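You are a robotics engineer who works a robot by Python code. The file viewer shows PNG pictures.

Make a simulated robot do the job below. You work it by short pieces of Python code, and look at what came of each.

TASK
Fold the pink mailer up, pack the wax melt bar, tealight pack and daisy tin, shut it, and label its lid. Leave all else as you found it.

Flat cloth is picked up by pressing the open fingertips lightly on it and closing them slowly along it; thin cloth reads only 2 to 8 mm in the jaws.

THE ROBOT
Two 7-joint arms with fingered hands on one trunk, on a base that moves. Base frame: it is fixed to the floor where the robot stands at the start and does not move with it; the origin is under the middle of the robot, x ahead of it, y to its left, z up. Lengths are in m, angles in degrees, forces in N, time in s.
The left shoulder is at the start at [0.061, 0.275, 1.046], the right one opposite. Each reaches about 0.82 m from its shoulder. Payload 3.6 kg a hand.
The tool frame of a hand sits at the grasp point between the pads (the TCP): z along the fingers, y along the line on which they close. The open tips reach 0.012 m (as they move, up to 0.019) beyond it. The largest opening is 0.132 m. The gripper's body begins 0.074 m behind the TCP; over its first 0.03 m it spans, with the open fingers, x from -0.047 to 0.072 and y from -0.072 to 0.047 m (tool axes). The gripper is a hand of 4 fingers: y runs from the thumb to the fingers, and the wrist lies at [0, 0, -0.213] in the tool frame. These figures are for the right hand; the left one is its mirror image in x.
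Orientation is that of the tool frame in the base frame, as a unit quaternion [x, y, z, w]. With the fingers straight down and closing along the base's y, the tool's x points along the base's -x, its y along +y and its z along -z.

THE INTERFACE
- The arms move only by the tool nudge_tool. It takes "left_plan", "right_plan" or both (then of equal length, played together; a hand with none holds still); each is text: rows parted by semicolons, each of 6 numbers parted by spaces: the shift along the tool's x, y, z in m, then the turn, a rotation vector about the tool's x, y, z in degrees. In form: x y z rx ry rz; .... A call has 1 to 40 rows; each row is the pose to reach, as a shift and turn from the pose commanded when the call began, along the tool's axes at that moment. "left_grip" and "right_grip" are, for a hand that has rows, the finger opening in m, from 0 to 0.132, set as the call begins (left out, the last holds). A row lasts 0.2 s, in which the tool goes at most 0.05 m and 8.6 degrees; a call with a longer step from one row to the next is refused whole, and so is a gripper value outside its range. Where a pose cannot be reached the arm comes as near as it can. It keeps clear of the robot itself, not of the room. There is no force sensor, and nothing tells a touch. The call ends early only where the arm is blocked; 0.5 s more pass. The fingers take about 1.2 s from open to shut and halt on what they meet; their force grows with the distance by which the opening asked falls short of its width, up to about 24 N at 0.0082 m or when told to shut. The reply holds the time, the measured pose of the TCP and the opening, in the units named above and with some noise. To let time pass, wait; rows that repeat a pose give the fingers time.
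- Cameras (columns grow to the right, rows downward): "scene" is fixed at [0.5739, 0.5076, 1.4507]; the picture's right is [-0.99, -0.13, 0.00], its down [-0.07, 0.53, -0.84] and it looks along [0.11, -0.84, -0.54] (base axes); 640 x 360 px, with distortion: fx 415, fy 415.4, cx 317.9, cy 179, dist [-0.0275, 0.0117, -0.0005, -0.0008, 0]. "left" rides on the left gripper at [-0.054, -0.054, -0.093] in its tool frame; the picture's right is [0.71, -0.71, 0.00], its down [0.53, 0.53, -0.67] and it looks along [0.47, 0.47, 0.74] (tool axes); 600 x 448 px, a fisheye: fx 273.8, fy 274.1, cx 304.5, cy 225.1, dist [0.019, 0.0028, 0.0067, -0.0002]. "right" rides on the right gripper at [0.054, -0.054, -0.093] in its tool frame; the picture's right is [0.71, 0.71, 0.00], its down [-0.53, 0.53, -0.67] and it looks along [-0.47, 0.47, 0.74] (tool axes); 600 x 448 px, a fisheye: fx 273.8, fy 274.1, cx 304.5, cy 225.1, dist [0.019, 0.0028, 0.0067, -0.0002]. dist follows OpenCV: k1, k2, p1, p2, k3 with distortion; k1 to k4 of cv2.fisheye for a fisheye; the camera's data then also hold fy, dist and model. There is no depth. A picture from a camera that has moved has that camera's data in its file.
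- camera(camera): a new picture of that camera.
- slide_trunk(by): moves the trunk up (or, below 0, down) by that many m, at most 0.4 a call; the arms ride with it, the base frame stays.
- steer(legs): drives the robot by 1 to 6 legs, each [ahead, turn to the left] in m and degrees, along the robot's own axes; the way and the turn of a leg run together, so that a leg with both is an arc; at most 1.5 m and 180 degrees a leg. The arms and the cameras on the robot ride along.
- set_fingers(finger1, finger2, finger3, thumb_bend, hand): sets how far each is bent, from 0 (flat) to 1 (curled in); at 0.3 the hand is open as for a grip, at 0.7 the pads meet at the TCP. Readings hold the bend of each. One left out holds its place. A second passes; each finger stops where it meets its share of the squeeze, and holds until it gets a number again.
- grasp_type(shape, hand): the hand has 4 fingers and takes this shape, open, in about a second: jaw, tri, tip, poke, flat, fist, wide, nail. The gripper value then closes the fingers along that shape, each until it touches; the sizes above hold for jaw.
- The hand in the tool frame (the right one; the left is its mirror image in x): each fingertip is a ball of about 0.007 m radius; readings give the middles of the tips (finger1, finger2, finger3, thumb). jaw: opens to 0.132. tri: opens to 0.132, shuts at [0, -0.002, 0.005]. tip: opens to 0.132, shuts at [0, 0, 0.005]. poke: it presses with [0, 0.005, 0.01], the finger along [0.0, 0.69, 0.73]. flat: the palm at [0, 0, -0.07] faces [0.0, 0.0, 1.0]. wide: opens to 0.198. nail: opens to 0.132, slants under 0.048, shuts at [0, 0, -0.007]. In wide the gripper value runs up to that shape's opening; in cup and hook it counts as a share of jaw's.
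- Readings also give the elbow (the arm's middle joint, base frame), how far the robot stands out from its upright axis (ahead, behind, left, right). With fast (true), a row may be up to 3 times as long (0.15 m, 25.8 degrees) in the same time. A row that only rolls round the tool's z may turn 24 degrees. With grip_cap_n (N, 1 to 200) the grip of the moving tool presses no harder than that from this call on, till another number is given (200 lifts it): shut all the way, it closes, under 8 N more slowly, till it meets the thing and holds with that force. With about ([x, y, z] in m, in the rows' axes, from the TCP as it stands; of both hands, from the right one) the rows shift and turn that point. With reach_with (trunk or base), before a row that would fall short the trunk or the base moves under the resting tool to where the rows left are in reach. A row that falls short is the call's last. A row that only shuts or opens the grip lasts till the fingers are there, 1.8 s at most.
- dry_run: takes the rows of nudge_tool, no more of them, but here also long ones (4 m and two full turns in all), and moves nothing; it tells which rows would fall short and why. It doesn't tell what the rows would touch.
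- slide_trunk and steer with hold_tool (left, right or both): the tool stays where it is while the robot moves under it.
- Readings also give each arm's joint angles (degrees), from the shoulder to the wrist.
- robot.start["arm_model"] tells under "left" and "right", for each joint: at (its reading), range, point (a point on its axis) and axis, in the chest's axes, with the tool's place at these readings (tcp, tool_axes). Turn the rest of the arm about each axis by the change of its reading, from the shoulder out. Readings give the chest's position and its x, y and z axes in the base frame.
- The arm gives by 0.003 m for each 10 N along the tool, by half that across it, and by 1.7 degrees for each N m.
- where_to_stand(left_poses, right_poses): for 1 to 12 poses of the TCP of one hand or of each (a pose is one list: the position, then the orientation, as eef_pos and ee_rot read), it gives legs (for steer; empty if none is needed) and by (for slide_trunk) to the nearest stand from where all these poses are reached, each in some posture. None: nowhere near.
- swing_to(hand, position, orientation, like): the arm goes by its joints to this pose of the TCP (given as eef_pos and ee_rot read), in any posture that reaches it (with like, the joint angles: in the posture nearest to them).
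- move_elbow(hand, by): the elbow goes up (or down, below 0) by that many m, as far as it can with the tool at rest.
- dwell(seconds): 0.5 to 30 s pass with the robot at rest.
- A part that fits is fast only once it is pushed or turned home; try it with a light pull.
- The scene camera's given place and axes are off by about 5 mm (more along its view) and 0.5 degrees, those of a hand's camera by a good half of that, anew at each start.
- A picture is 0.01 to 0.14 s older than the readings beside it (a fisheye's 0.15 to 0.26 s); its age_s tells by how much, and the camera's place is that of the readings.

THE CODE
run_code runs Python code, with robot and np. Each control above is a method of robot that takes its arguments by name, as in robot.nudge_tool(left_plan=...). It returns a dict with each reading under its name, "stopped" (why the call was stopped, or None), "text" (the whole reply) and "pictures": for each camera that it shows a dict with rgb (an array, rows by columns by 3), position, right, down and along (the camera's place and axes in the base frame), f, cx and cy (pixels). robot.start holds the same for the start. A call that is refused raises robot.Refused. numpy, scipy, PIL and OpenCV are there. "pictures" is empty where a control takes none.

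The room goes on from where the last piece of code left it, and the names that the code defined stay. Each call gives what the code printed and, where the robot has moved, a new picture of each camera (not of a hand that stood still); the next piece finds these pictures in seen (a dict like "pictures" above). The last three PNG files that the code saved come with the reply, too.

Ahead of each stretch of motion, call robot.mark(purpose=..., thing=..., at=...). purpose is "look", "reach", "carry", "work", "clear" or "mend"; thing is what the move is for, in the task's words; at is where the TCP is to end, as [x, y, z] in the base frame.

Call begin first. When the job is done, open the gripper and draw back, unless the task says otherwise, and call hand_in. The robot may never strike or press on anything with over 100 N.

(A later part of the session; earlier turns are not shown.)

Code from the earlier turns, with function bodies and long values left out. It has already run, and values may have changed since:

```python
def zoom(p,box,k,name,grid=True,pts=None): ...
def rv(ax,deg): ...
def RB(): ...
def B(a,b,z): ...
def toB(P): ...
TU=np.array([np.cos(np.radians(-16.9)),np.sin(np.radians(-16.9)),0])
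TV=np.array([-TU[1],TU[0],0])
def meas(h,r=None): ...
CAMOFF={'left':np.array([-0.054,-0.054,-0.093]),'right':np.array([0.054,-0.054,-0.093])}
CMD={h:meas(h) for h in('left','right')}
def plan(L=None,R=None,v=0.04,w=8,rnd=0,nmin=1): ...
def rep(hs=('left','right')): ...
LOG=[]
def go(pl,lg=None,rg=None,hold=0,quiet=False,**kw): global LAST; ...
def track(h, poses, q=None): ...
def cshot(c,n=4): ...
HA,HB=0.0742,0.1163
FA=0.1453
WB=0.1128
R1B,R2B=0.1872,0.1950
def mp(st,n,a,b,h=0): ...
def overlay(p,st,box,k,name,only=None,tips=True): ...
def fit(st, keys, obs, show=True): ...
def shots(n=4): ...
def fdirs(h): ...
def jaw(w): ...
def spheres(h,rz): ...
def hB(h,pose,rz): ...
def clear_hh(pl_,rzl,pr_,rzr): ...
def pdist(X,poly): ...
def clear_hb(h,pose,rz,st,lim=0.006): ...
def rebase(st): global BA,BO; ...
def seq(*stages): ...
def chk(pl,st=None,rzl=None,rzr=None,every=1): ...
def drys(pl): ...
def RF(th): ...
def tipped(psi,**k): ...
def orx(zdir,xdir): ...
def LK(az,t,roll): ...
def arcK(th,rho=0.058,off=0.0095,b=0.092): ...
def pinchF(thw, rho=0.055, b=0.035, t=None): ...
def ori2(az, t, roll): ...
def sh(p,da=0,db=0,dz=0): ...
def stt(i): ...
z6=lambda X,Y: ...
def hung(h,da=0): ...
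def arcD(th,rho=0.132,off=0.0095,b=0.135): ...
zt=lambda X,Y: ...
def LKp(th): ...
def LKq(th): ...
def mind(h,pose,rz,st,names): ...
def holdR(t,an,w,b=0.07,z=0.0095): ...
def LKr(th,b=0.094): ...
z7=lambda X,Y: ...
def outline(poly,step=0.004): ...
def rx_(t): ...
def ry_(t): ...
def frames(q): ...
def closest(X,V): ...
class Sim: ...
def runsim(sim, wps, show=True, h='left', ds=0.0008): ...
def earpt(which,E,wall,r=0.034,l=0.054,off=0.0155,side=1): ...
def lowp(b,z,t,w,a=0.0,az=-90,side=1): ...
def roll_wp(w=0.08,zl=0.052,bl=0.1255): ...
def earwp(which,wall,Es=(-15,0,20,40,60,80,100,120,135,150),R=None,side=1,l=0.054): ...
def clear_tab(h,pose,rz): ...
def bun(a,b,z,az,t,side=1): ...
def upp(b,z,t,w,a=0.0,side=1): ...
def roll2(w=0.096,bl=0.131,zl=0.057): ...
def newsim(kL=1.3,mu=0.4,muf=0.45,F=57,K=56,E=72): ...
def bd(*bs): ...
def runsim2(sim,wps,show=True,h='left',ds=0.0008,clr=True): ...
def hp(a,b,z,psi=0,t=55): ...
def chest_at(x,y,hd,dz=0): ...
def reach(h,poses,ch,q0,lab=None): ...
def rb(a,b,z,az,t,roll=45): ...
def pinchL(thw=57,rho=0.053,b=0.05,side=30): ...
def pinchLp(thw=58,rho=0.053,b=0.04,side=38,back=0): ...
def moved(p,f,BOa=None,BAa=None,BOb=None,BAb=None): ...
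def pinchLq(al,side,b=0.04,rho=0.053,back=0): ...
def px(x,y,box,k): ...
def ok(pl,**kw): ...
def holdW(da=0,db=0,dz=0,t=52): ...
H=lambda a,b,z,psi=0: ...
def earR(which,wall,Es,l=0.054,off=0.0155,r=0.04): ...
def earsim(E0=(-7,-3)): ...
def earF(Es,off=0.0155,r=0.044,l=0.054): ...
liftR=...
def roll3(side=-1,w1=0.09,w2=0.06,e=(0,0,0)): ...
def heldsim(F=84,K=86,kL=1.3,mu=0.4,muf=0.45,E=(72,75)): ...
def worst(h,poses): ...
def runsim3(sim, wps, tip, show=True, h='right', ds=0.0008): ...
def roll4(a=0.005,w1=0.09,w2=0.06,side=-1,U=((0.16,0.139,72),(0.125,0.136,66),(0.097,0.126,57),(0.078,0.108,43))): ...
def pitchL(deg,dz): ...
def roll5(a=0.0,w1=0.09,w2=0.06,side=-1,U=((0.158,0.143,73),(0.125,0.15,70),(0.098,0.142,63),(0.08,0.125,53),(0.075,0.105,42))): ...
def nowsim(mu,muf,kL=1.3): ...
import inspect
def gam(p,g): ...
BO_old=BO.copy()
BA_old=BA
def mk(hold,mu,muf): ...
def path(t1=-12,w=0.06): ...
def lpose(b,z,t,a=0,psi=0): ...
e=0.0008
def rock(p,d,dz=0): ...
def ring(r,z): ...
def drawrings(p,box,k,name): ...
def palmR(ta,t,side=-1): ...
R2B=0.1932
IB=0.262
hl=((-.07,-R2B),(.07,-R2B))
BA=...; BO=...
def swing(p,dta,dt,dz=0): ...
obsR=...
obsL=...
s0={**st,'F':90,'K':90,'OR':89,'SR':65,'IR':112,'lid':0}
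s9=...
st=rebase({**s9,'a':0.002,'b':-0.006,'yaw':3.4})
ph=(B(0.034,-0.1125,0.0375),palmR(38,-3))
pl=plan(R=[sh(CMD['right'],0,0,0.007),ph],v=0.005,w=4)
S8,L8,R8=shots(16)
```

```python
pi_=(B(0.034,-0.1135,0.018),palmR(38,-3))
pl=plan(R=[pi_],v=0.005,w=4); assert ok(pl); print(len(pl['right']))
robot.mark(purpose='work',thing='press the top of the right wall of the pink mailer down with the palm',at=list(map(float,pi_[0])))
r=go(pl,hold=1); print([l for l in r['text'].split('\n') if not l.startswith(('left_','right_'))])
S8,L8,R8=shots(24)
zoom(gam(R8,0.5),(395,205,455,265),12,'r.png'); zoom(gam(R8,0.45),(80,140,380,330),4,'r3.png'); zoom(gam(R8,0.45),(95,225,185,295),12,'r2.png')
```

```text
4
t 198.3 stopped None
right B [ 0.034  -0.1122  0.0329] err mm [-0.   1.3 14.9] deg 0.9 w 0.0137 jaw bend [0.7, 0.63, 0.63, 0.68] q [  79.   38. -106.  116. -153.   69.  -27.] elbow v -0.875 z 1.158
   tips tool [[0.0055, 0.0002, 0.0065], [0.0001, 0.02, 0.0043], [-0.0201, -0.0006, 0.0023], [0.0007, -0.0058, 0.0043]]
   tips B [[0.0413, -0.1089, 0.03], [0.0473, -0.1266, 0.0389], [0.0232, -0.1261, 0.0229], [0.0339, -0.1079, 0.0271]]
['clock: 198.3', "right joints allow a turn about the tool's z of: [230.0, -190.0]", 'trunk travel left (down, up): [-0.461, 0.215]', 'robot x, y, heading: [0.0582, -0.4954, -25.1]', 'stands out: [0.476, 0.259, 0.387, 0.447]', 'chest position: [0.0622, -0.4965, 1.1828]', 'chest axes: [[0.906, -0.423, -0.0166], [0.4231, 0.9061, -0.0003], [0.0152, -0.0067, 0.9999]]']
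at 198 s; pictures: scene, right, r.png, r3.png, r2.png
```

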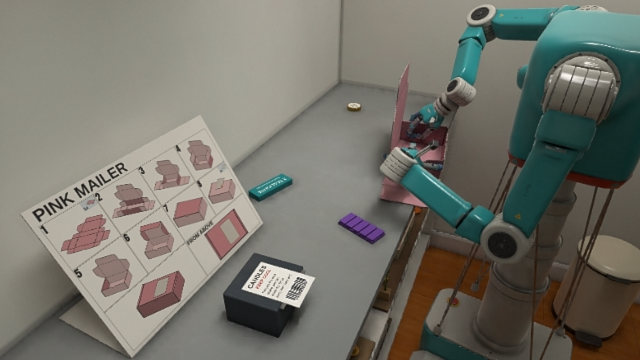

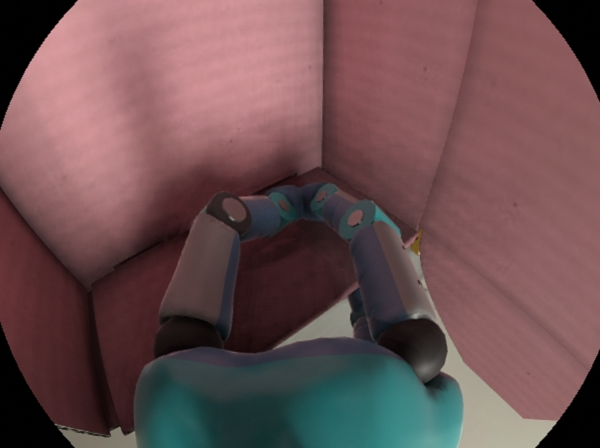

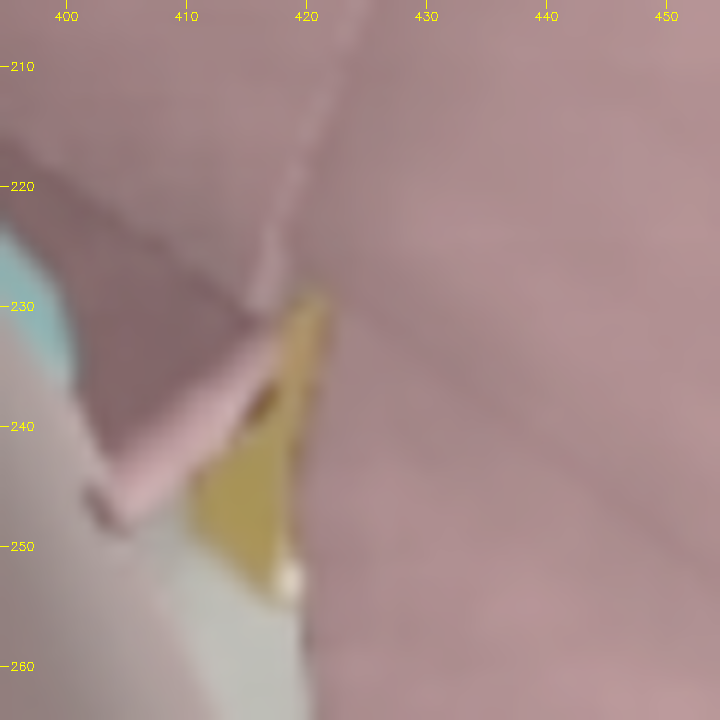

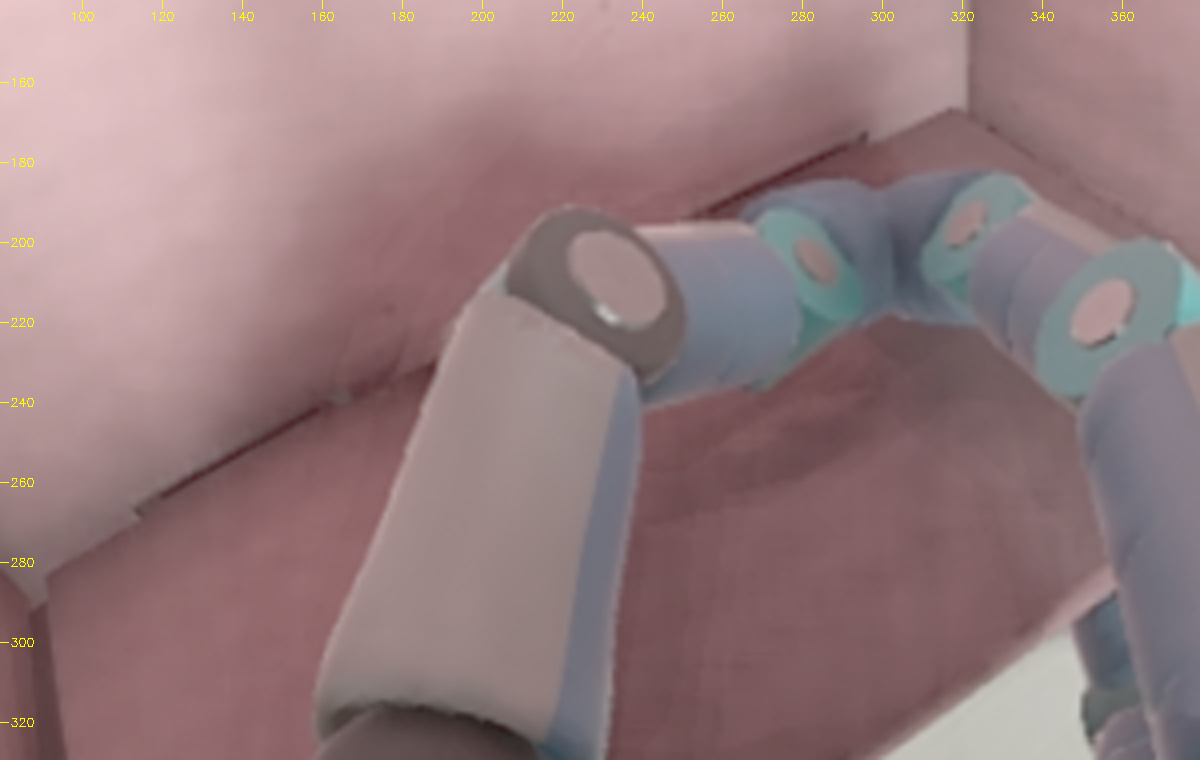

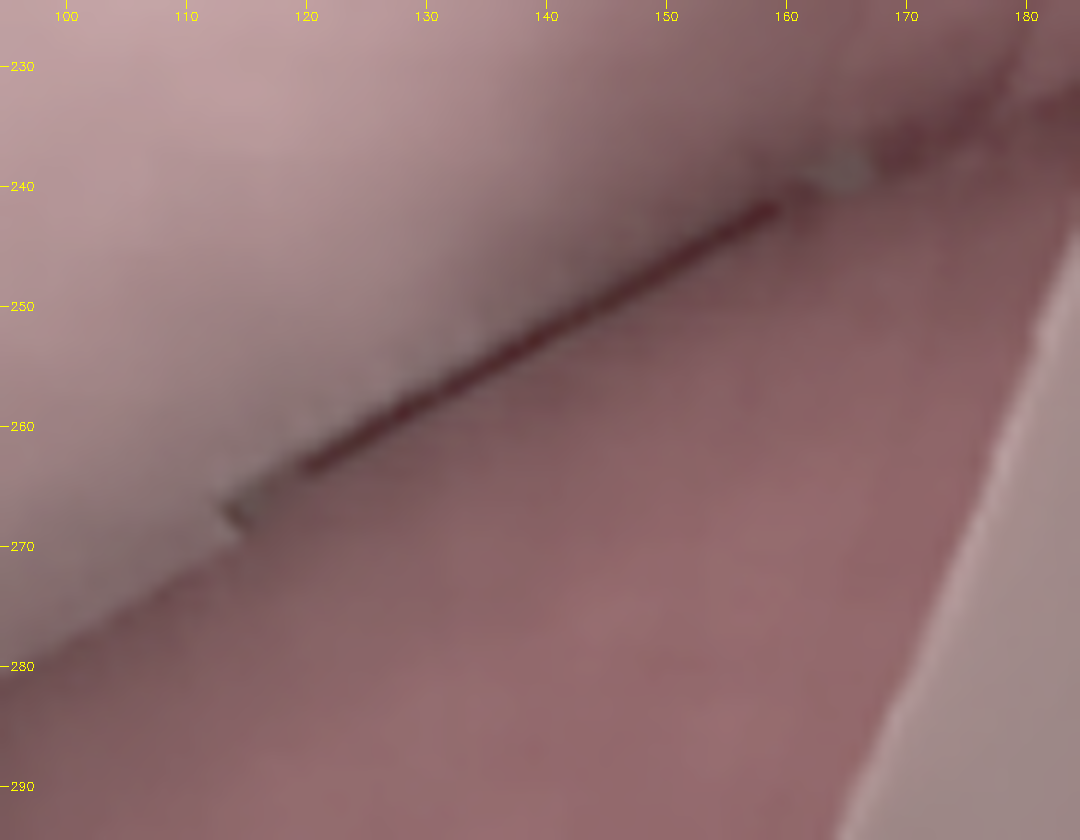

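```python
print(set(LOG[-1].keys())-set(LOG[-4].keys()))
pj=(B(0.034,-0.1135,0.029),palmR(38,-3))
pl=plan(R=[pj],v=0.006,w=4); assert ok(pl)
robot.mark(purpose='work',thing='check that the right wall of the pink mailer holds',at=list(map(float,B(0.034,-0.116,0.04))))
r=go(pl)
pk=(B(0.030,-0.1155,0.042),palmR(32,-2))
pl=plan(R=[pk],v=0.006,w=4); assert ok(pl)
r=go(pl,rg=0.044,grip_cap_n=200)
S8,L8,R8=shots(16)
zoom(gam(R8,0.45),(80,140,480,330),3,'r3.png'); zoom(gam(L8,0.6),(150,0,350,130),6,'l.png')
```

```text
set()
t 199.1 stopped None
right B [ 0.0353 -0.1119  0.0346] err mm [1.3 1.6 5.6] deg 0.7 w 0.0137 jaw bend [0.7, 0.63, 0.63, 0.68] q [  79.   38. -106.  117. -153.   70.  -27.] elbow v -0.881 z 1.156
   tips tool [[0.0055, 0.0002, 0.0065], [0.0004, 0.0195, 0.0027], [-0.0211, -0.0002, 0.0021], [0.0007, -0.0058, 0.0043]]
   tips B [[0.0425, -0.1086, 0.0317], [0.0475, -0.1256, 0.0416], [0.024, -0.1268, 0.0244], [0.0352, -0.1076, 0.0288]]
t 200.2 stopped None
right B [ 0.0316 -0.1135  0.0417] err mm [ 1.6  2.  -0.3] deg 0.3 w 0.0481 jaw bend [0.58, 0.52, 0.5, 0.58] q [  82.   40. -105.  117. -145.   65.  -31.] elbow v -0.885 z 1.178
   tips tool [[0.0272, 0.0008, 0.0046], [-0.0001, 0.0375, 0.0051], [-0.0389, -0.0004, 0.0052], [0.0001, -0.0265, 0.005]]
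   tips B [[0.0512, -0.0951, 0.0478], [0.0562, -0.1403, 0.052], [0.0102, -0.1408, 0.0233], [0.0188, -0.0948, 0.0271]]
at 200 s; pictures: scene, right, r3.png, l.png
```

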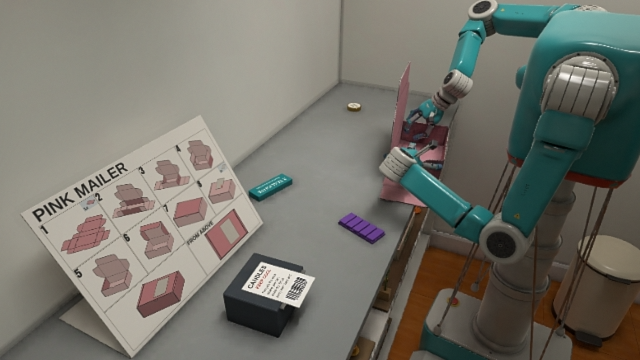

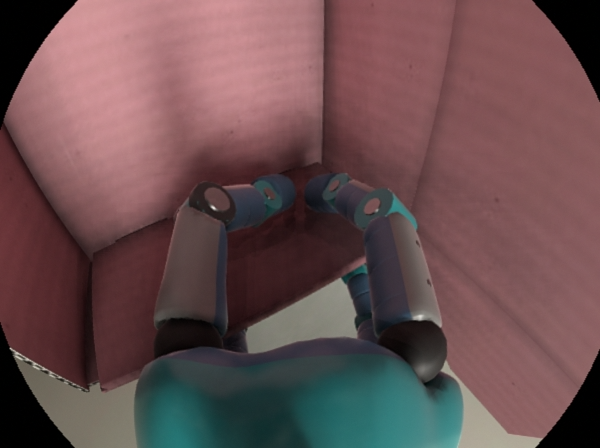

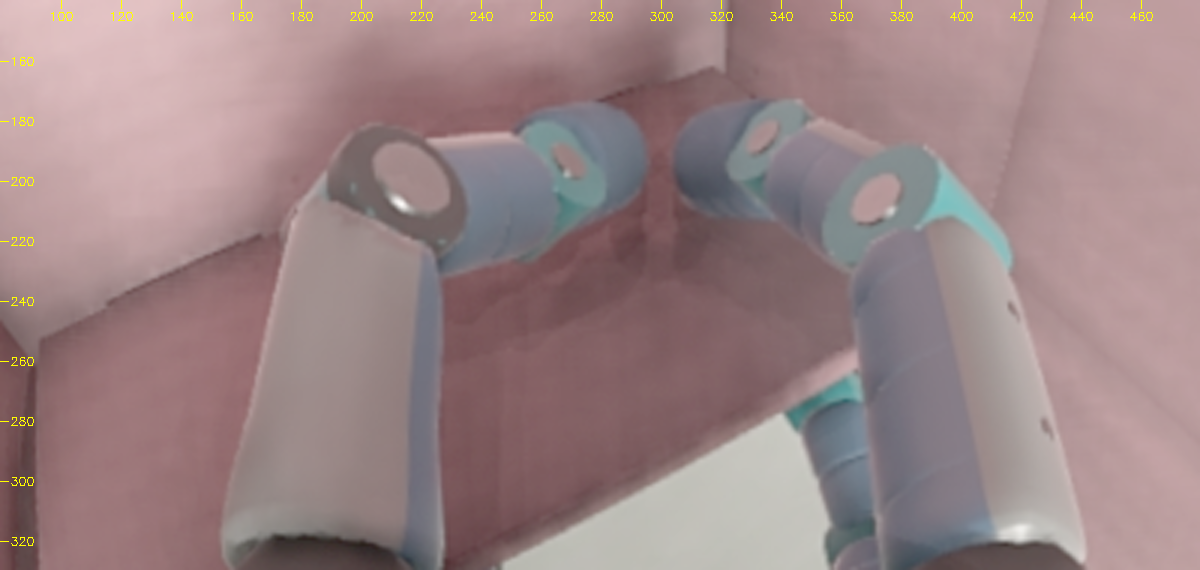

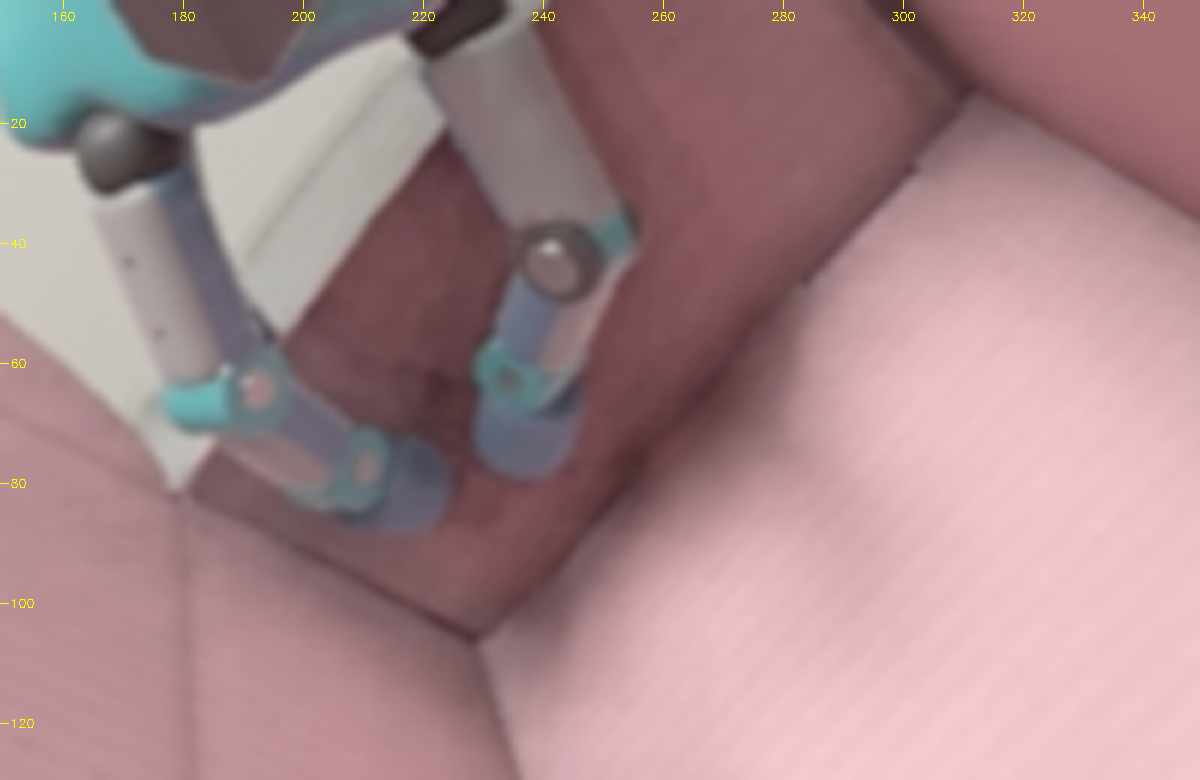

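```python
zoom(gam(R8,0.55),(0,0,600,448),2,'r.png'); zoom(gam(L8,0.7),(0,0,600,448),2,'l.png'); zoom(gam(S8,0.7),(330,50,480,245),5,'z.png')
print(liftR)
for r_ in LOG:
    if 108<r_['clock']<146:
        P,Rm=meas('right',r_); z=(rv([0,0,1],np.degrees(BA_old)).T@Rm[:,2]); print(r_['clock'],((P-BO_old)@rv([0,0,1],np.degrees(BA_old))).round(3),'tilt',round(np.degrees(np.arccos(-z[2]))),'az',round(np.degrees(np.arctan2(z[1],z[0]))),r_['right_gripper_width'])
```

```text
[(-0.055, 0.285, -0.022, -68, 72), (-0.053, 0.253, -0.021, -68, 72), (-0.052, 0.251, 0.0, -68, 72), (-0.048, 0.247, 0.02, -70, 72), (-0.028, 0.236, 0.034, -78, 72), (-0.008, 0.22, 0.05, -86, 73), (0, 0.2, 0.07, -90, 74), (0, 0.175, 0.087, -90, 75)]
108.5 [ 0.001 -0.013  0.015] tilt 0 az -81 0.0902
109.6 [ 0.001 -0.013  0.015] tilt 0 az -54 0.0902
110.5 [ 0.001 -0.013  0.015] tilt 0 az -54 0.0902
116.5 [ 0.03  -0.067  0.046] tilt 70 az 90 0.0
117.8 [ 0.029 -0.068  0.046] tilt 70 az 90 0.0
118.9 [ 0.029 -0.068  0.046] tilt 70 az 90 0.0
121.5 [-0.113 -0.202  0.048] tilt 70 az 84 0.0
126.0 [-0.039 -0.071  0.052] tilt 70 az 84 0.0
129.9 [ 0.092 -0.103  0.041] tilt 79 az 101 0.0
131.1 [ 0.092 -0.104  0.042] tilt 79 az 101 0.0
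134.1 [-0.063 -0.278 -0.021] tilt 72 az 68 0.0
137.8 [-0.    -0.174  0.088] tilt 75 az 90 0.0
139.2 [ 0.001 -0.186  0.088] tilt 74 az 90 0.092
142.2 [ 0.001 -0.145  0.123] tilt 70 az 90 0.0906
144.5 [-0.001 -0.106  0.085] tilt 42 az 90 0.0912
at 200 s; pictures: r.png, l.png, z.png
```

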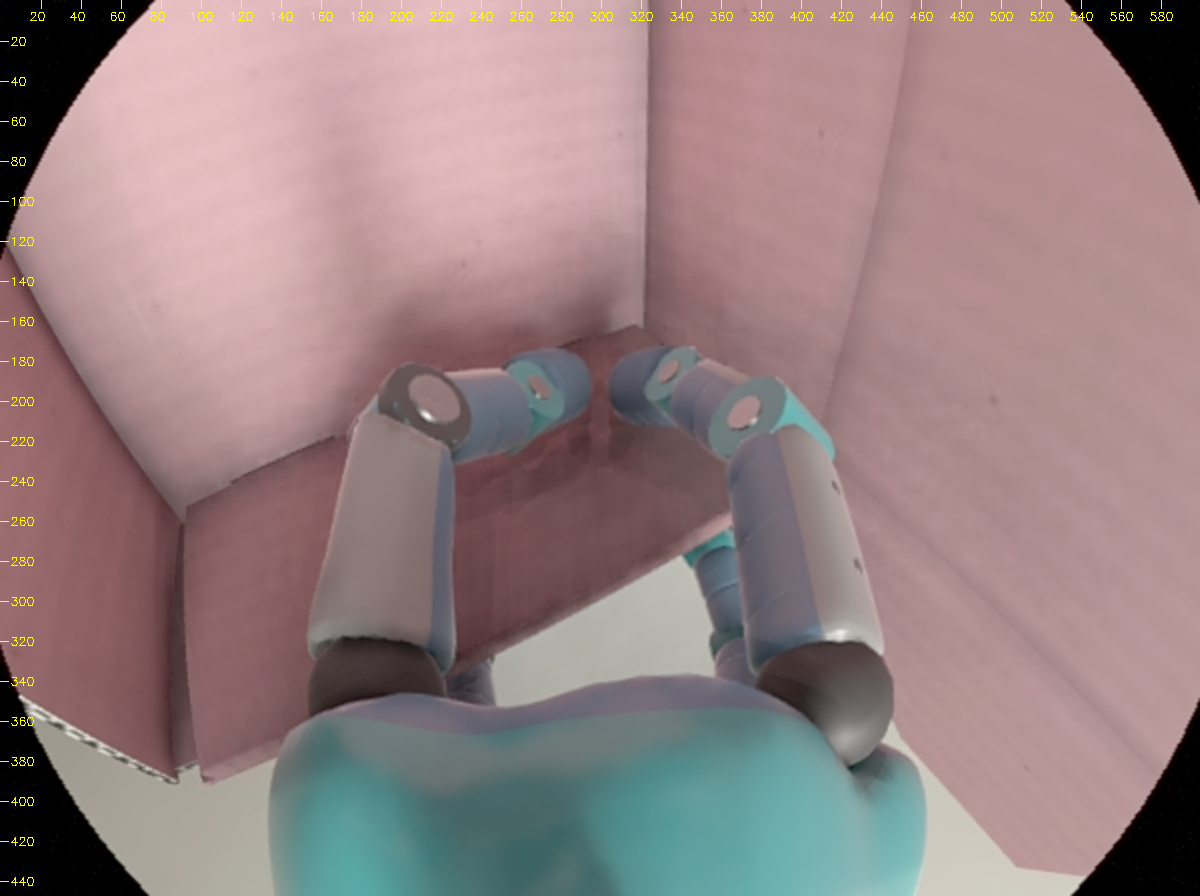

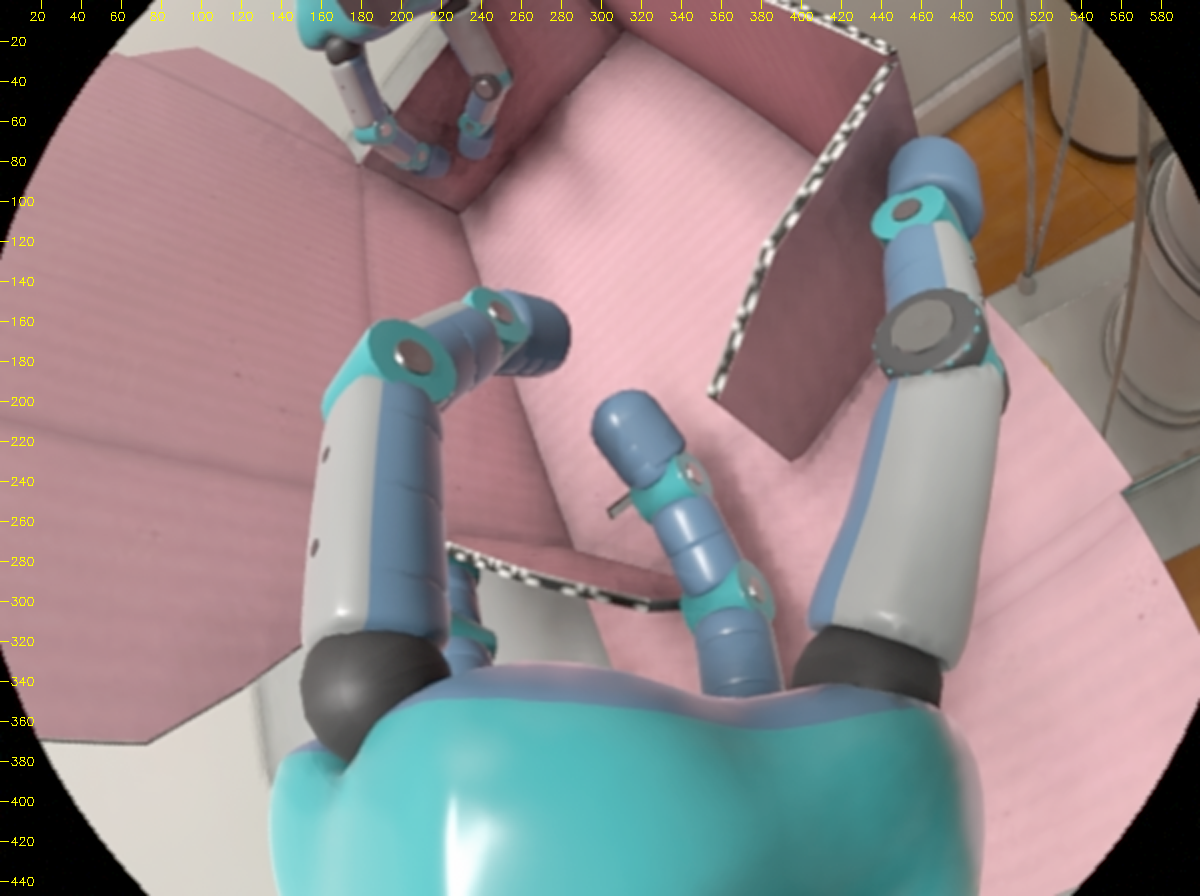

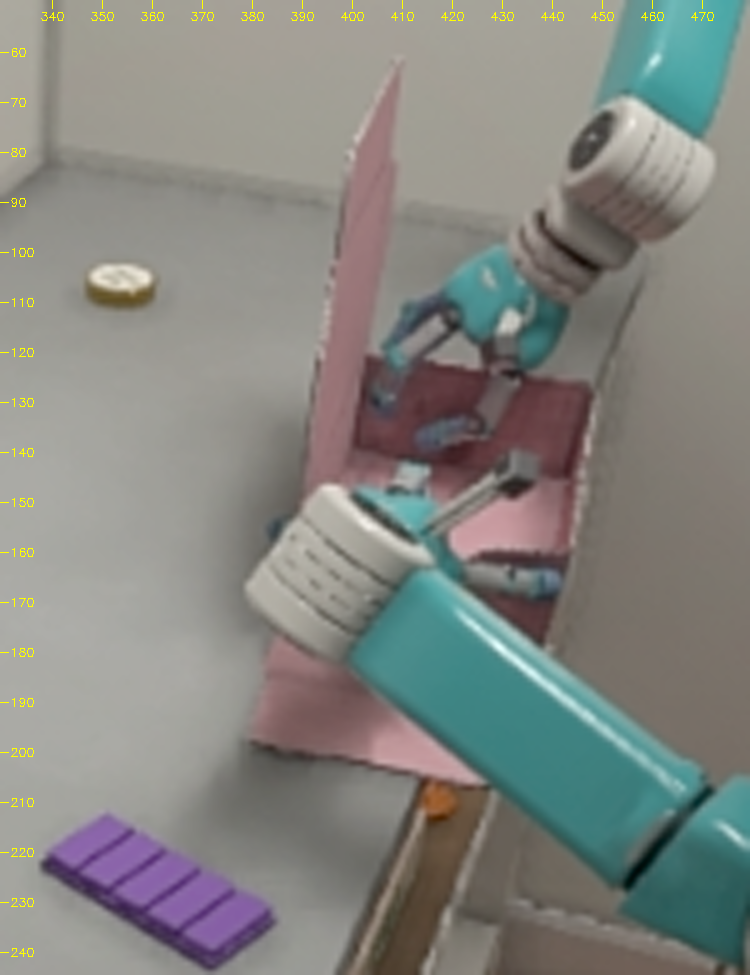

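```python
obsR=[(R8,'IR',-0.0686,-IB,(92.5,253)),(R8,'IR',0.0686,-IB,(318,162)),(R8,'IR',-0.0715,-R2B,(101,388)),(R8,'F',-FA,-WB,(88,390)),
(R8,'F',(-FA,-.1),(-FA,.1),(15,352)),(R8,'K',(FA,-.1),(FA,.1),(454,5)),(R8,'K',(FA,-.1),(FA,.1),(413,205)),
(R8,'base',(-HA+e,-.1),(-HA+e,.1),(8,128)),(R8,'base',(-HA+e,-.1),(-HA+e,.1),(88,256)),(R8,'base',(HA-e,-.1),(HA-e,.1),(324,5)),(R8,'base',(HA-e,-.1),(HA-e,.1),(322,158)),
(R8,'lid',(0.15,-0.104),(0.28,-0.104),(432,238)),(R8,'lid',(0.15,-0.104),(0.28,-0.104),(575,382)),(R8,'DR',0.2613,-0.167,(508,433))]
obsL=[(L8,'IR',0.0686,-IB,(229,105.5)),(L8,'IR',-0.0686,-IB,(311,15)),(L8,'base',0.055,0.1099,(304,256.5)),(L8,'base',HA-e,WB-.001,(286,273)),
(L8,'base',(HA-e,-.1),(HA-e,.1),(235,125)),(L8,'base',(-HA+e,-.1),(-HA+e,.1),(406,77)),(L8,'K',(FA,-.1),(FA,.1),(182,120)),(L8,'F',-FA,WB,(447,27)),(L8,'OL',-0.0755,R1B,(565,242)),(L8,'DL',0.2613,0.167,(73,372))]
obsS=[(S8,'IL',0.0686,IB,(379.5,197.5))]
s0={**st,'F':88,'K':90,'OR':90,'SR':88,'IR':92,'lid':0}
for o in(obsR,obsL,obsR+obsL+obsS):
    s9=fit(s0,['a','b','yaw','F','K','OR','SR','IR','lid'],o); z_={**s9,'a':0,'b':0,'yaw':0}; print(mp(z_,'IR',0,-R2B).round(4),mp(z_,'IR',0,-IB).round(4))
overlay(S8,s9,(340,50,480,230),5,'z.png')
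st=rebase({**s9,'OR':90,'SR':89,'IR':90,'FR':90,'KR':90,'DR':0,'FL':75,'KL':72}); print('centre u,v',BO@TU,BO@TV,np.degrees(BA)); rep()
def edges():
    print('table edge a:',[(b_,round(float((0.53-B(0,b_,0)@TU)/((RB()@np.array([1.,0,0]))@TU)),4)) for b_ in(-0.116,0,0.116,0.263)])
edges()
def palmL(ta,t): return palmR(ta,t,side=1)
for nm,p in [('under',bun(-0.055,0.285,-0.022,-68,72)),('up',bun(0,0.175,0.087,-90,75)),('t44',lowp(0.128,0.056,44,0.09)),('vert',lowp(0.128,0.05,0,0.06)),('tilt20',(B(0.02,0.11,0.03),palmL(20,-3))),('tilt30',(B(0.03,0.11,0.025),palmL(30,-3))),('tilt38',(B(0.034,0.11,0.018),palmL(38,-3)))]:
    pl=plan(L=[p],v=0.04,w=8); print(nm,ok(pl)); track('left',pl['left'])
```

```text
{'a': -0.0045, 'b': -0.0072, 'yaw': 1.1, 'F': 85.5, 'K': 91.6, 'OR': 90.2, 'SR': 72.3, 'IR': 104.3, 'lid': -0.4} res [1.  1.4 1.1 1.1 0.3 1.3 0.  0.3 0.4 0.6 0.1 1.7 1.6 3.2]
[ 0.     -0.1103  0.0747] [ 0.     -0.1065  0.006 ]
{'a': -0.0069, 'b': -0.0107, 'yaw': -1.4, 'F': 84.3, 'K': 95.5, 'OR': 82.0, 'SR': 77.0, 'IR': 82.6, 'lid': -66.0} res [ 2.3  7.3  5.8  5.9  3.8  2.8  3.5  5.5  6.7 15.8]
[ 0.     -0.1206  0.0744] [ 0.     -0.0879  0.0138]
{'a': -0.0027, 'b': -0.0136, 'yaw': -1.9, 'F': 83.2, 'K': 98.4, 'OR': 87.5, 'SR': 94.9, 'IR': 77.2, 'lid': -34.9} res [ 9.3  8.4  1.5 12.3  7.2 10.9 15.   0.2  6.3  1.1  4.5 23.4 39.4 54.1
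  4.8  3.5 12.  11.3  1.3  3.8  3.5 14.8 19.7 88.1  5.8]
[ 0.     -0.1134  0.0726] [ 0.     -0.1009  0.0049]
centre u,v 0.5813809638777842 -0.5409206141240004 -14.848388106367244
t 200.2 stopped None
left B [0.0017 0.125  0.0524] err mm [-0.4  0.2  0.4] deg 0.1 w 0.0693 fingers bend [0.6, 0.28, 0.74, 0.3] q [   3.   10.   -7.  109. -110.   82. -154.] elbow v -0.139 z 0.877
   tips tool [[-0.0228, -0.0004, 0.0061], [-0.0004, 0.0727, 0.0063], [0.0028, -0.0003, 0.0], [0.0007, -0.0814, 0.002]]
   tips B [[0.0009, 0.1099, 0.0705], [0.0742, 0.1171, 0.0501], [0.0014, 0.1262, 0.0499], [-0.0797, 0.1257, 0.051]]
right B [ 0.0377 -0.0987  0.0417] err mm [ 1.5  2.1 -0.3] deg 0.3 w 0.0481 jaw bend [0.58, 0.52, 0.5, 0.58] q [  82.   40. -105.  117. -145.   65.  -31.] elbow v -0.885 z 1.178
   tips tool [[0.0272, 0.0008, 0.0046], [-0.0001, 0.0375, 0.0051], [-0.0389, -0.0004, 0.0052], [0.0001, -0.0265, 0.005]]
   tips B [[0.0567, -0.0796, 0.0478], [0.0632, -0.1246, 0.052], [0.0173, -0.1266, 0.0233], [0.0242, -0.0804, 0.0271]]
table edge a: [(-0.116, -0.0556), (0, -0.0514), (0.116, -0.0473), (0.263, -0.042)]
under True
left end q [ -27.   22.    1.  108.  -83.   59. -135.] max err 0.0 0.0 elbow v min -0.111 end -0.050
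up True
left end q [  -1.   25.   -7.  111.  -87.   71. -114.] max err 0.0 0.0 elbow v min -0.116 end -0.056
t44 True
left end q [  19.   26.  -27.  120. -121.   80.  -74.] max err 0.0 0.0 elbow v min -0.118 end -0.082
vert True
left end q [  56.   26.  -62.  105. -119.   99.  -43.] max err 0.0 0.0 elbow v min -0.153 end -0.153
tilt20 True
left end q [  50.   23.  -67.  110. -146.  104.  -41.] max err 0.0 0.0 elbow v min -0.156 end -0.156
tilt30 True
left end q [  53.   24.  -76.  111. -154.  102.  -34.] max err 0.0059 1.6 elbow v min -0.158 end -0.158
tilt38 True
left end q [  64.   24.  -92.  111. -154.   98.  -18.] max err 0.025 6.8 elbow v min -0.178 end -0.178
at 200 s; pictures: scene, z.png
```

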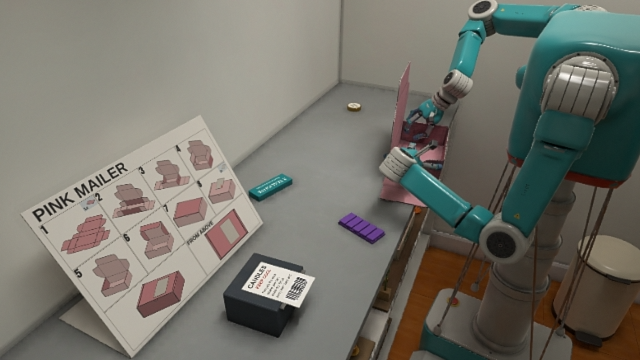

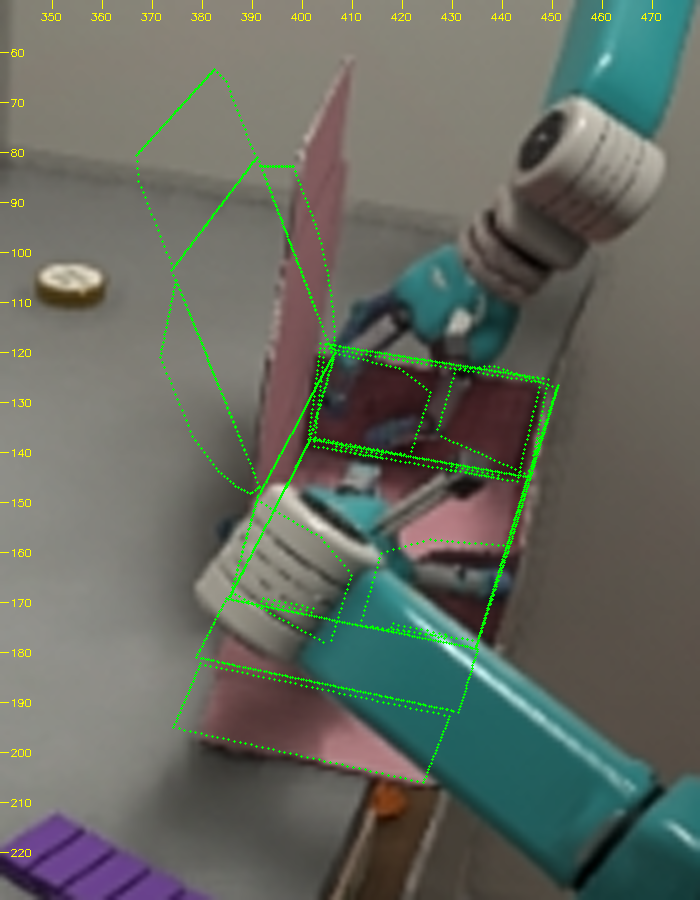

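```python
obsL[-1]=(L8,'DL',0.212,0.167,(73,372))
s0={**st,'F':88,'K':90,'OR':90,'SR':88,'IR':92,'lid':0}
for o in(obsR,obsL,obsR+obsL+obsS):
    s9=fit(s0,['a','b','yaw','F','K','OR','SR','IR','lid'],o); z_={**s9,'a':0,'b':0,'yaw':0}; print(mp(z_,'IR',0,-R2B).round(4),mp(z_,'IR',0,-IB).round(4))
overlay(S8,s9,(340,50,480,230),5,'z.png')
st=rebase({**s9,'OR':90,'SR':85,'IR':94}); print('centre u,v',BO@TU,BO@TV,np.degrees(BA)); rep(); edges()
```

```text
{'a': -0.002, 'b': 0.0063, 'yaw': 3.0, 'F': 85.5, 'K': 91.6, 'OR': 90.2, 'SR': 72.3, 'IR': 104.3, 'lid': -0.5} res [1.  1.4 1.1 1.1 0.3 1.3 0.  0.3 0.4 0.6 0.1 1.7 1.7 3.2]
[ 0.     -0.1103  0.0747] [ 0.     -0.1065  0.006 ]
{'a': -0.0018, 'b': 0.0072, 'yaw': 2.5, 'F': 85.8, 'K': 89.2, 'OR': 77.5, 'SR': 81.9, 'IR': 91.1, 'lid': 21.5} res [0.2 0.5 3.5 3.  0.5 1.7 3.3 2.5 3.5 3.2]
[ 0.     -0.1261  0.0733] [ 0.     -0.1031  0.0085]
{'a': -0.0013, 'b': 0.006, 'yaw': 2.6, 'F': 85.4, 'K': 92.0, 'OR': 90.1, 'SR': 71.7, 'IR': 104.5, 'lid': -1.5} res [ 1.3  1.6  0.8  1.3  0.3  1.5  0.5  0.6  0.5  0.3  0.   3.7  1.3  2.7
  1.   0.7  2.5  1.8  0.1  1.2  1.6  5.4  0.9 16.3  1.4]
[ 0.     -0.1105  0.0748] [ 0.     -0.1061  0.0061]
centre u,v 0.5799054491032615 -0.5350108916080224 -12.233276894516404
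t 200.2 stopped None
left B [0.0084 0.1188 0.0524] err mm [-0.4  0.3  0.4] deg 0.1 w 0.0693 fingers bend [0.6, 0.28, 0.74, 0.3] q [   3.   10.   -7.  109. -110.   82. -154.] elbow v -0.139 z 0.877
   tips tool [[-0.0228, -0.0004, 0.0061], [-0.0004, 0.0727, 0.0063], [0.0028, -0.0003, 0.0], [0.0007, -0.0814, 0.002]]
   tips B [[0.0069, 0.1037, 0.0705], [0.0805, 0.1076, 0.0501], [0.0082, 0.12, 0.0499], [-0.0729, 0.1232, 0.051]]
right B [ 0.0342 -0.1063  0.0417] err mm [ 1.6  2.  -0.3] deg 0.3 w 0.0481 jaw bend [0.58, 0.52, 0.5, 0.58] q [  82.   40. -105.  117. -145.   65.  -31.] elbow v -0.885 z 1.178
   tips tool [[0.0272, 0.0008, 0.0046], [-0.0001, 0.0375, 0.0051], [-0.0389, -0.0004, 0.0052], [0.0001, -0.0265, 0.005]]
   tips B [[0.054, -0.0881, 0.0478], [0.0585, -0.1334, 0.052], [0.0124, -0.1333, 0.0233], [0.0215, -0.0874, 0.0271]]
table edge a: [(-0.116, -0.0595), (0, -0.0501), (0.116, -0.0406), (0.263, -0.0286)]
at 200 s; pictures: z.png
```

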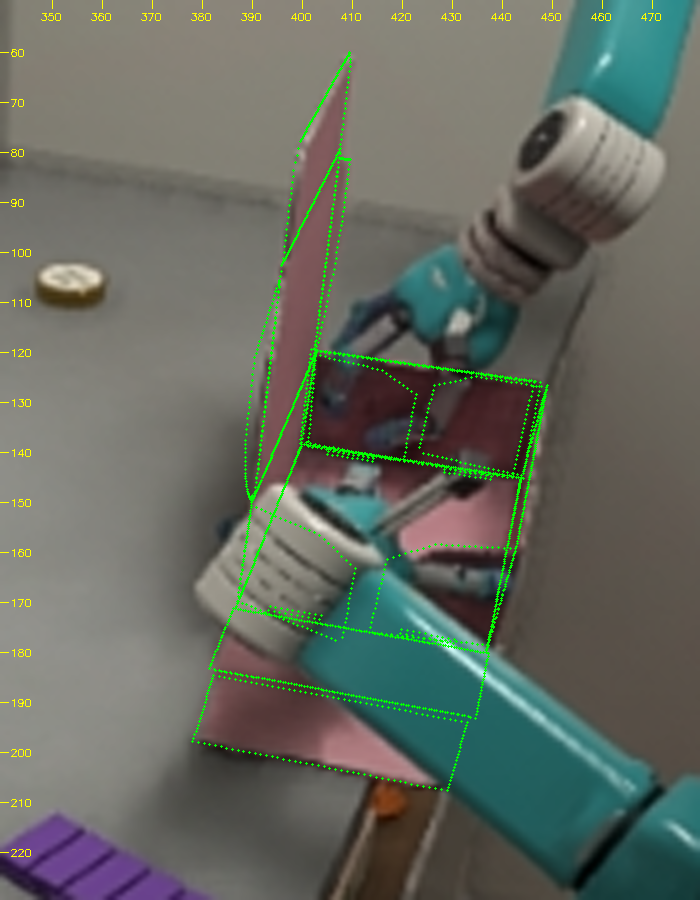

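```python
R8=cshot('right',40)
zoom(gam(R8,0.45),(85,205,180,265),12,'r.png'); zoom(gam(R8,0.45),(265,150,335,190),14,'r2.png'); zoom(gam(R8,0.5),(70,355,150,400),12,'r3.png')
```

```text
at 200 s; pictures: r.png, r2.png, r3.png
```

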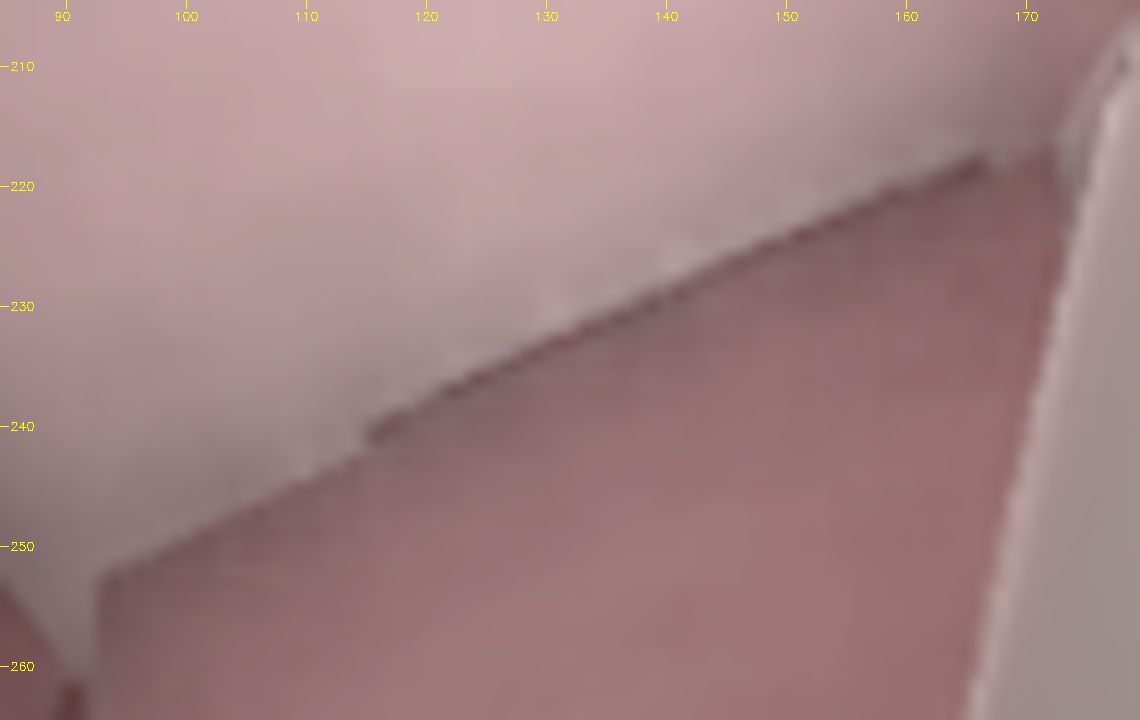

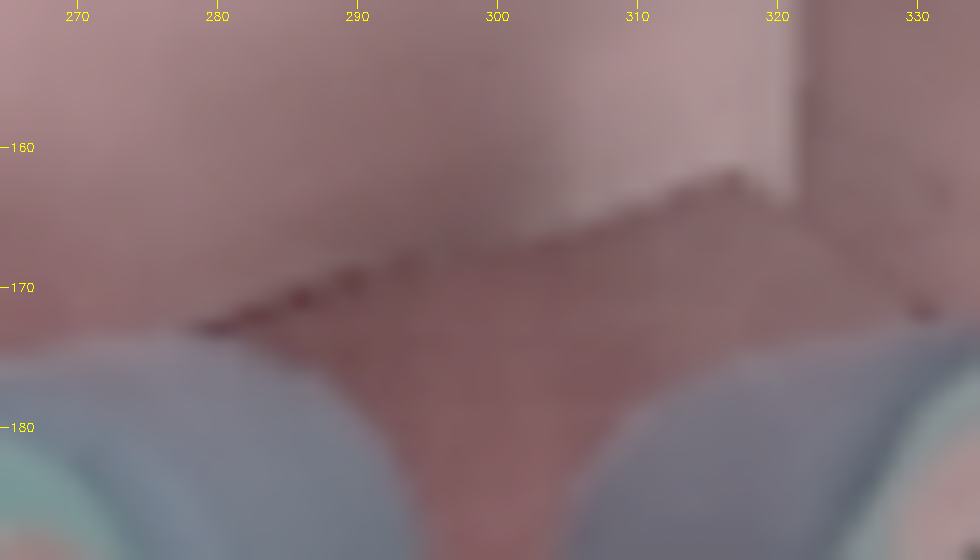

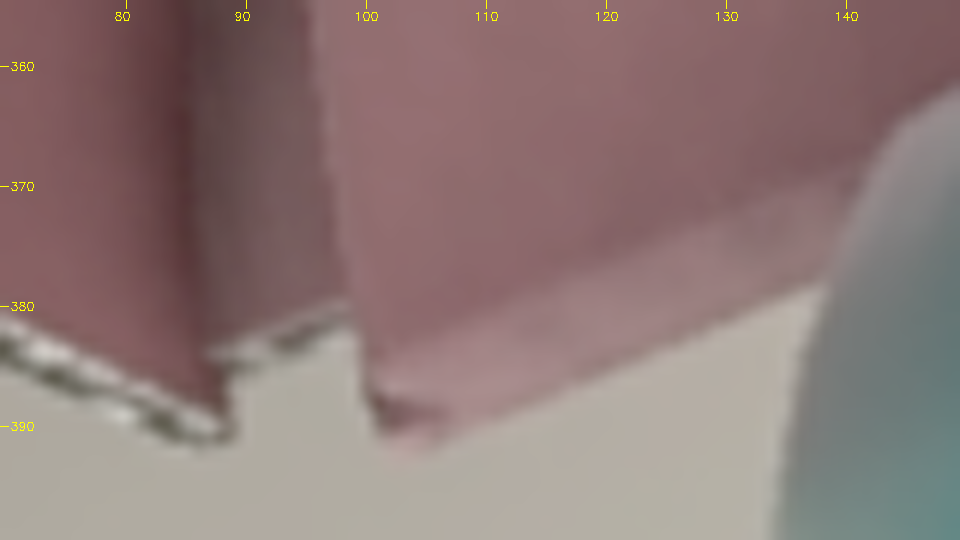

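```python
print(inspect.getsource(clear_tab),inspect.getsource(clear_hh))
liftL=[(-0.058,0.287,-0.022,-62,72),(-0.055,0.253,-0.021,-62,72),(-0.054,0.251,0.0,-63,72),(-0.05,0.247,0.02,-67,72),(-0.03,0.236,0.035,-77,72),(-0.008,0.22,0.05,-86,73),(0,0.2,0.07,-90,74),(0,0.175,0.087,-90,75)]
for x in liftL: print(x,clear_tab('left',bun(*x),np.array(jaw(0.002))))
Rh=ori2(0,0,45); hold=(B(0,-0.053,0.008),Rh); print('cam',toB(hold[0]+Rh@CAMOFF['right']).round(3))
stL={**st,'F':85.5,'K':85.5,'lid':-3}
print(clear_hb('right',sh(hold,0,0,0.007),np.array(jaw(0.07)),stL,0.012))
for p,w in [(lowp(0.133,0.056,44,0.09),0.09),(lowp(0.1255,0.058,12,0.06),0.06),(lowp(0.126,0.05,0,0.06),0.06),((B(0.034,0.113,0.03),palmL(38,-3)),0.02),((B(0.03,0.104,0.04),palmL(30,0)),0.05)]:
    print(clear_hh(p,np.array(jaw(w)),sh(hold,0,0,0.007),np.array(jaw(0.07))))
Rw=[(B(0.012,-0.110,0.085),palmR(22,0)),(B(0.0,-0.095,0.108),ori2(0,6,-25)),(B(0,-0.06,0.095),ori2(0,0,25)),(B(0,-0.053,0.06),Rh),(B(0,-0.053,0.022),Rh)]
plr=seq(dict(R=Rw,v=0.03,w=12,rnd=1),dict(R=[hold],v=0.007,w=5)) ; 
plr=seq(dict(R=Rw,v=0.03,w=8.4,rnd=1),dict(R=[hold],v=0.007,w=5)); print(len(plr['right']),ok(plr),worst('right',Rw)); track('right',plr['right'])
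for p in plr['right'][:12]: print(toB(p[0]).round(3),clear_hb('right',p,np.array(jaw(0.07)),{**st,'K':91,'lid':-1},0.006))
```

```text
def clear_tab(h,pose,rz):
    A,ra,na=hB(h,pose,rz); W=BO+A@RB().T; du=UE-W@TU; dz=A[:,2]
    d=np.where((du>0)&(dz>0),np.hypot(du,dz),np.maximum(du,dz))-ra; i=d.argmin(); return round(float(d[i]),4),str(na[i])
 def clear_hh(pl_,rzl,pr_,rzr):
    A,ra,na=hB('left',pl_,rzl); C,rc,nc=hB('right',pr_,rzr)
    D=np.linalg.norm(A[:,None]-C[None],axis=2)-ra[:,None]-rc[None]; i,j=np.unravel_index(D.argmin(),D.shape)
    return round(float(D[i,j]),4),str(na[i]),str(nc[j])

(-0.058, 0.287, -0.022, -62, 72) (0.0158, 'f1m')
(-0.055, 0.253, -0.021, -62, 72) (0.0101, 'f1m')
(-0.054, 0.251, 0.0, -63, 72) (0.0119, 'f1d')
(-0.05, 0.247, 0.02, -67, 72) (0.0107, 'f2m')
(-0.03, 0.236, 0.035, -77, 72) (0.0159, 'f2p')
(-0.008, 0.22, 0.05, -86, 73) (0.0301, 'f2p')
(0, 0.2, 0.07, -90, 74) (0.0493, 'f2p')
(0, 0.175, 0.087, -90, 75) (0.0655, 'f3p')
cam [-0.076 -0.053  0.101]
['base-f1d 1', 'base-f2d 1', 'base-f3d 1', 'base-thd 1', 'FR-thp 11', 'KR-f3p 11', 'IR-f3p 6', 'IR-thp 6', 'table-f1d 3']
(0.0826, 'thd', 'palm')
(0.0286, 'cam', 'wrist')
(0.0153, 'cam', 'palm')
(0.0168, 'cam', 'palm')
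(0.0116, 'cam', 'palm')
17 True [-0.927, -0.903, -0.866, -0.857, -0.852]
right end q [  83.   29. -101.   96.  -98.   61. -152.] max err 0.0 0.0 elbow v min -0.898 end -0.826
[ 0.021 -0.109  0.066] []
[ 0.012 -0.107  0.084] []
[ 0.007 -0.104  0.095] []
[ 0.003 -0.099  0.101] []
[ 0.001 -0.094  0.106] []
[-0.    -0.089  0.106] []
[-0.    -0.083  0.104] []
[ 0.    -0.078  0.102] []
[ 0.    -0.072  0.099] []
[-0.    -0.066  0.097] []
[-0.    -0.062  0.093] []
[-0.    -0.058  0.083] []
at 200 s; pictures: scene
```

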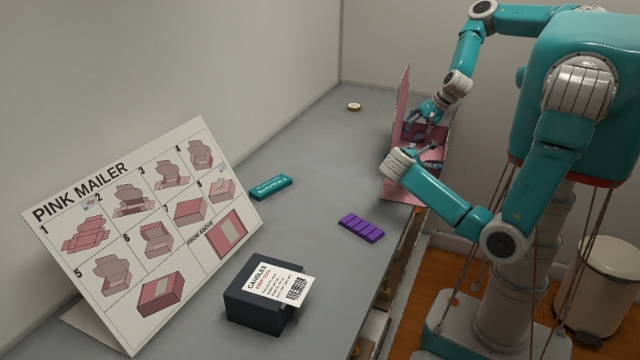

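```python
hold=(B(0,-0.054,0.008),Rh)
Rw=[(B(0.012,-0.110,0.085),palmR(22,0)),(B(0.0,-0.095,0.108),ori2(0,6,-25)),(B(0,-0.06,0.095),ori2(0,0,25)),(B(0,-0.054,0.06),Rh),(B(0,-0.054,0.022),Rh)]
lb=sh(CMD['left'],0.003,0.055,0.022)
pl=seq(dict(R=Rw,v=0.03,w=8.4,rnd=1),dict(R=[hold],v=0.007,w=5),dict(L=[lb],v=0.03,w=8)); assert ok(pl)
robot.mark(purpose='work',thing='hold the pink mailer down by its floor',at=list(map(float,hold[0])))
r=go(pl,rg=0.07)
under=bun(-0.062,0.29,-0.022,-62,72)
Lw=[bun(-0.035,0.245,0.07,-72,70),bun(-0.068,0.295,0.03,-62,72),under]
pl=plan(L=Lw,v=0.04,w=8.4,rnd=1); assert ok(pl); print(len(pl['left']))
stL={**st,'F':85.5,'K':85.5,'lid':-3}
for p in pl['left']: print(toB(p[0]).round(3),clear_tab('left',p,np.array(jaw(0.03))),clear_hb('left',p,np.array(jaw(0.03)),stL,0.006))
S8,L8,R8=shots(6); overlay(S8,stL,(340,50,480,230),5,'z.png')
```

```text
t 205.0 stopped None
left B [0.0104 0.1748 0.0751] err mm [-1.4  1.3  1.1] deg 0.2 w 0.0693 fingers bend [0.6, 0.29, 0.74, 0.3] q [   1.   15.    0.  113. -103.   87. -154.] elbow v -0.106 z 0.882
   tips tool [[-0.0228, -0.0004, 0.0061], [0.0003, 0.0718, 0.0075], [0.0013, 0.0002, 0.001], [0.0007, -0.0814, 0.002]]
   tips B [[0.0089, 0.1598, 0.0932], [0.0815, 0.163, 0.0717], [0.0105, 0.1745, 0.0735], [-0.0709, 0.1792, 0.0736]]
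right B [ 0.0001 -0.052   0.0154] err mm [0.1 2.  7.4] deg 0.3 w 0.0706 jaw bend [0.49, 0.49, 0.48, 0.48] q [  88.   28. -106.   97.  -94.   57. -151.] elbow v -0.819 z 1.188
   tips tool [[0.0407, -0.0002, 0.0049], [0.0002, 0.0414, 0.005], [-0.0437, -0.0003, 0.0048], [-0.0003, -0.0418, 0.0052]]
   tips B [[-0.0287, -0.0233, 0.0104], [0.0293, -0.0226, 0.0106], [0.0307, -0.0832, 0.0107], [-0.0293, -0.0817, 0.01]]
10
[0.005 0.185 0.074] (0.0371, 'f3m') []
[-0.002  0.196  0.073] (0.0367, 'f3p') []
[-0.009  0.207  0.073] (0.0368, 'f3p') []
[-0.016  0.218  0.073] (0.0382, 'f3m') []
[-0.023  0.229  0.072] (0.0421, 'f3m') []
[-0.031  0.241  0.071] (0.0453, 'f2m') []
[-0.042  0.257  0.064] (0.0356, 'f2m') []
[-0.056  0.278  0.045] (0.0205, 'f2m') []
[-0.065  0.293  0.016] (0.018, 'f2d') ['table-f2m -13']
[-0.064  0.294 -0.02 ] (0.0108, 'f1m') ['table-f2m -49']
at 205 s; pictures: scene, right, left, z.png
```

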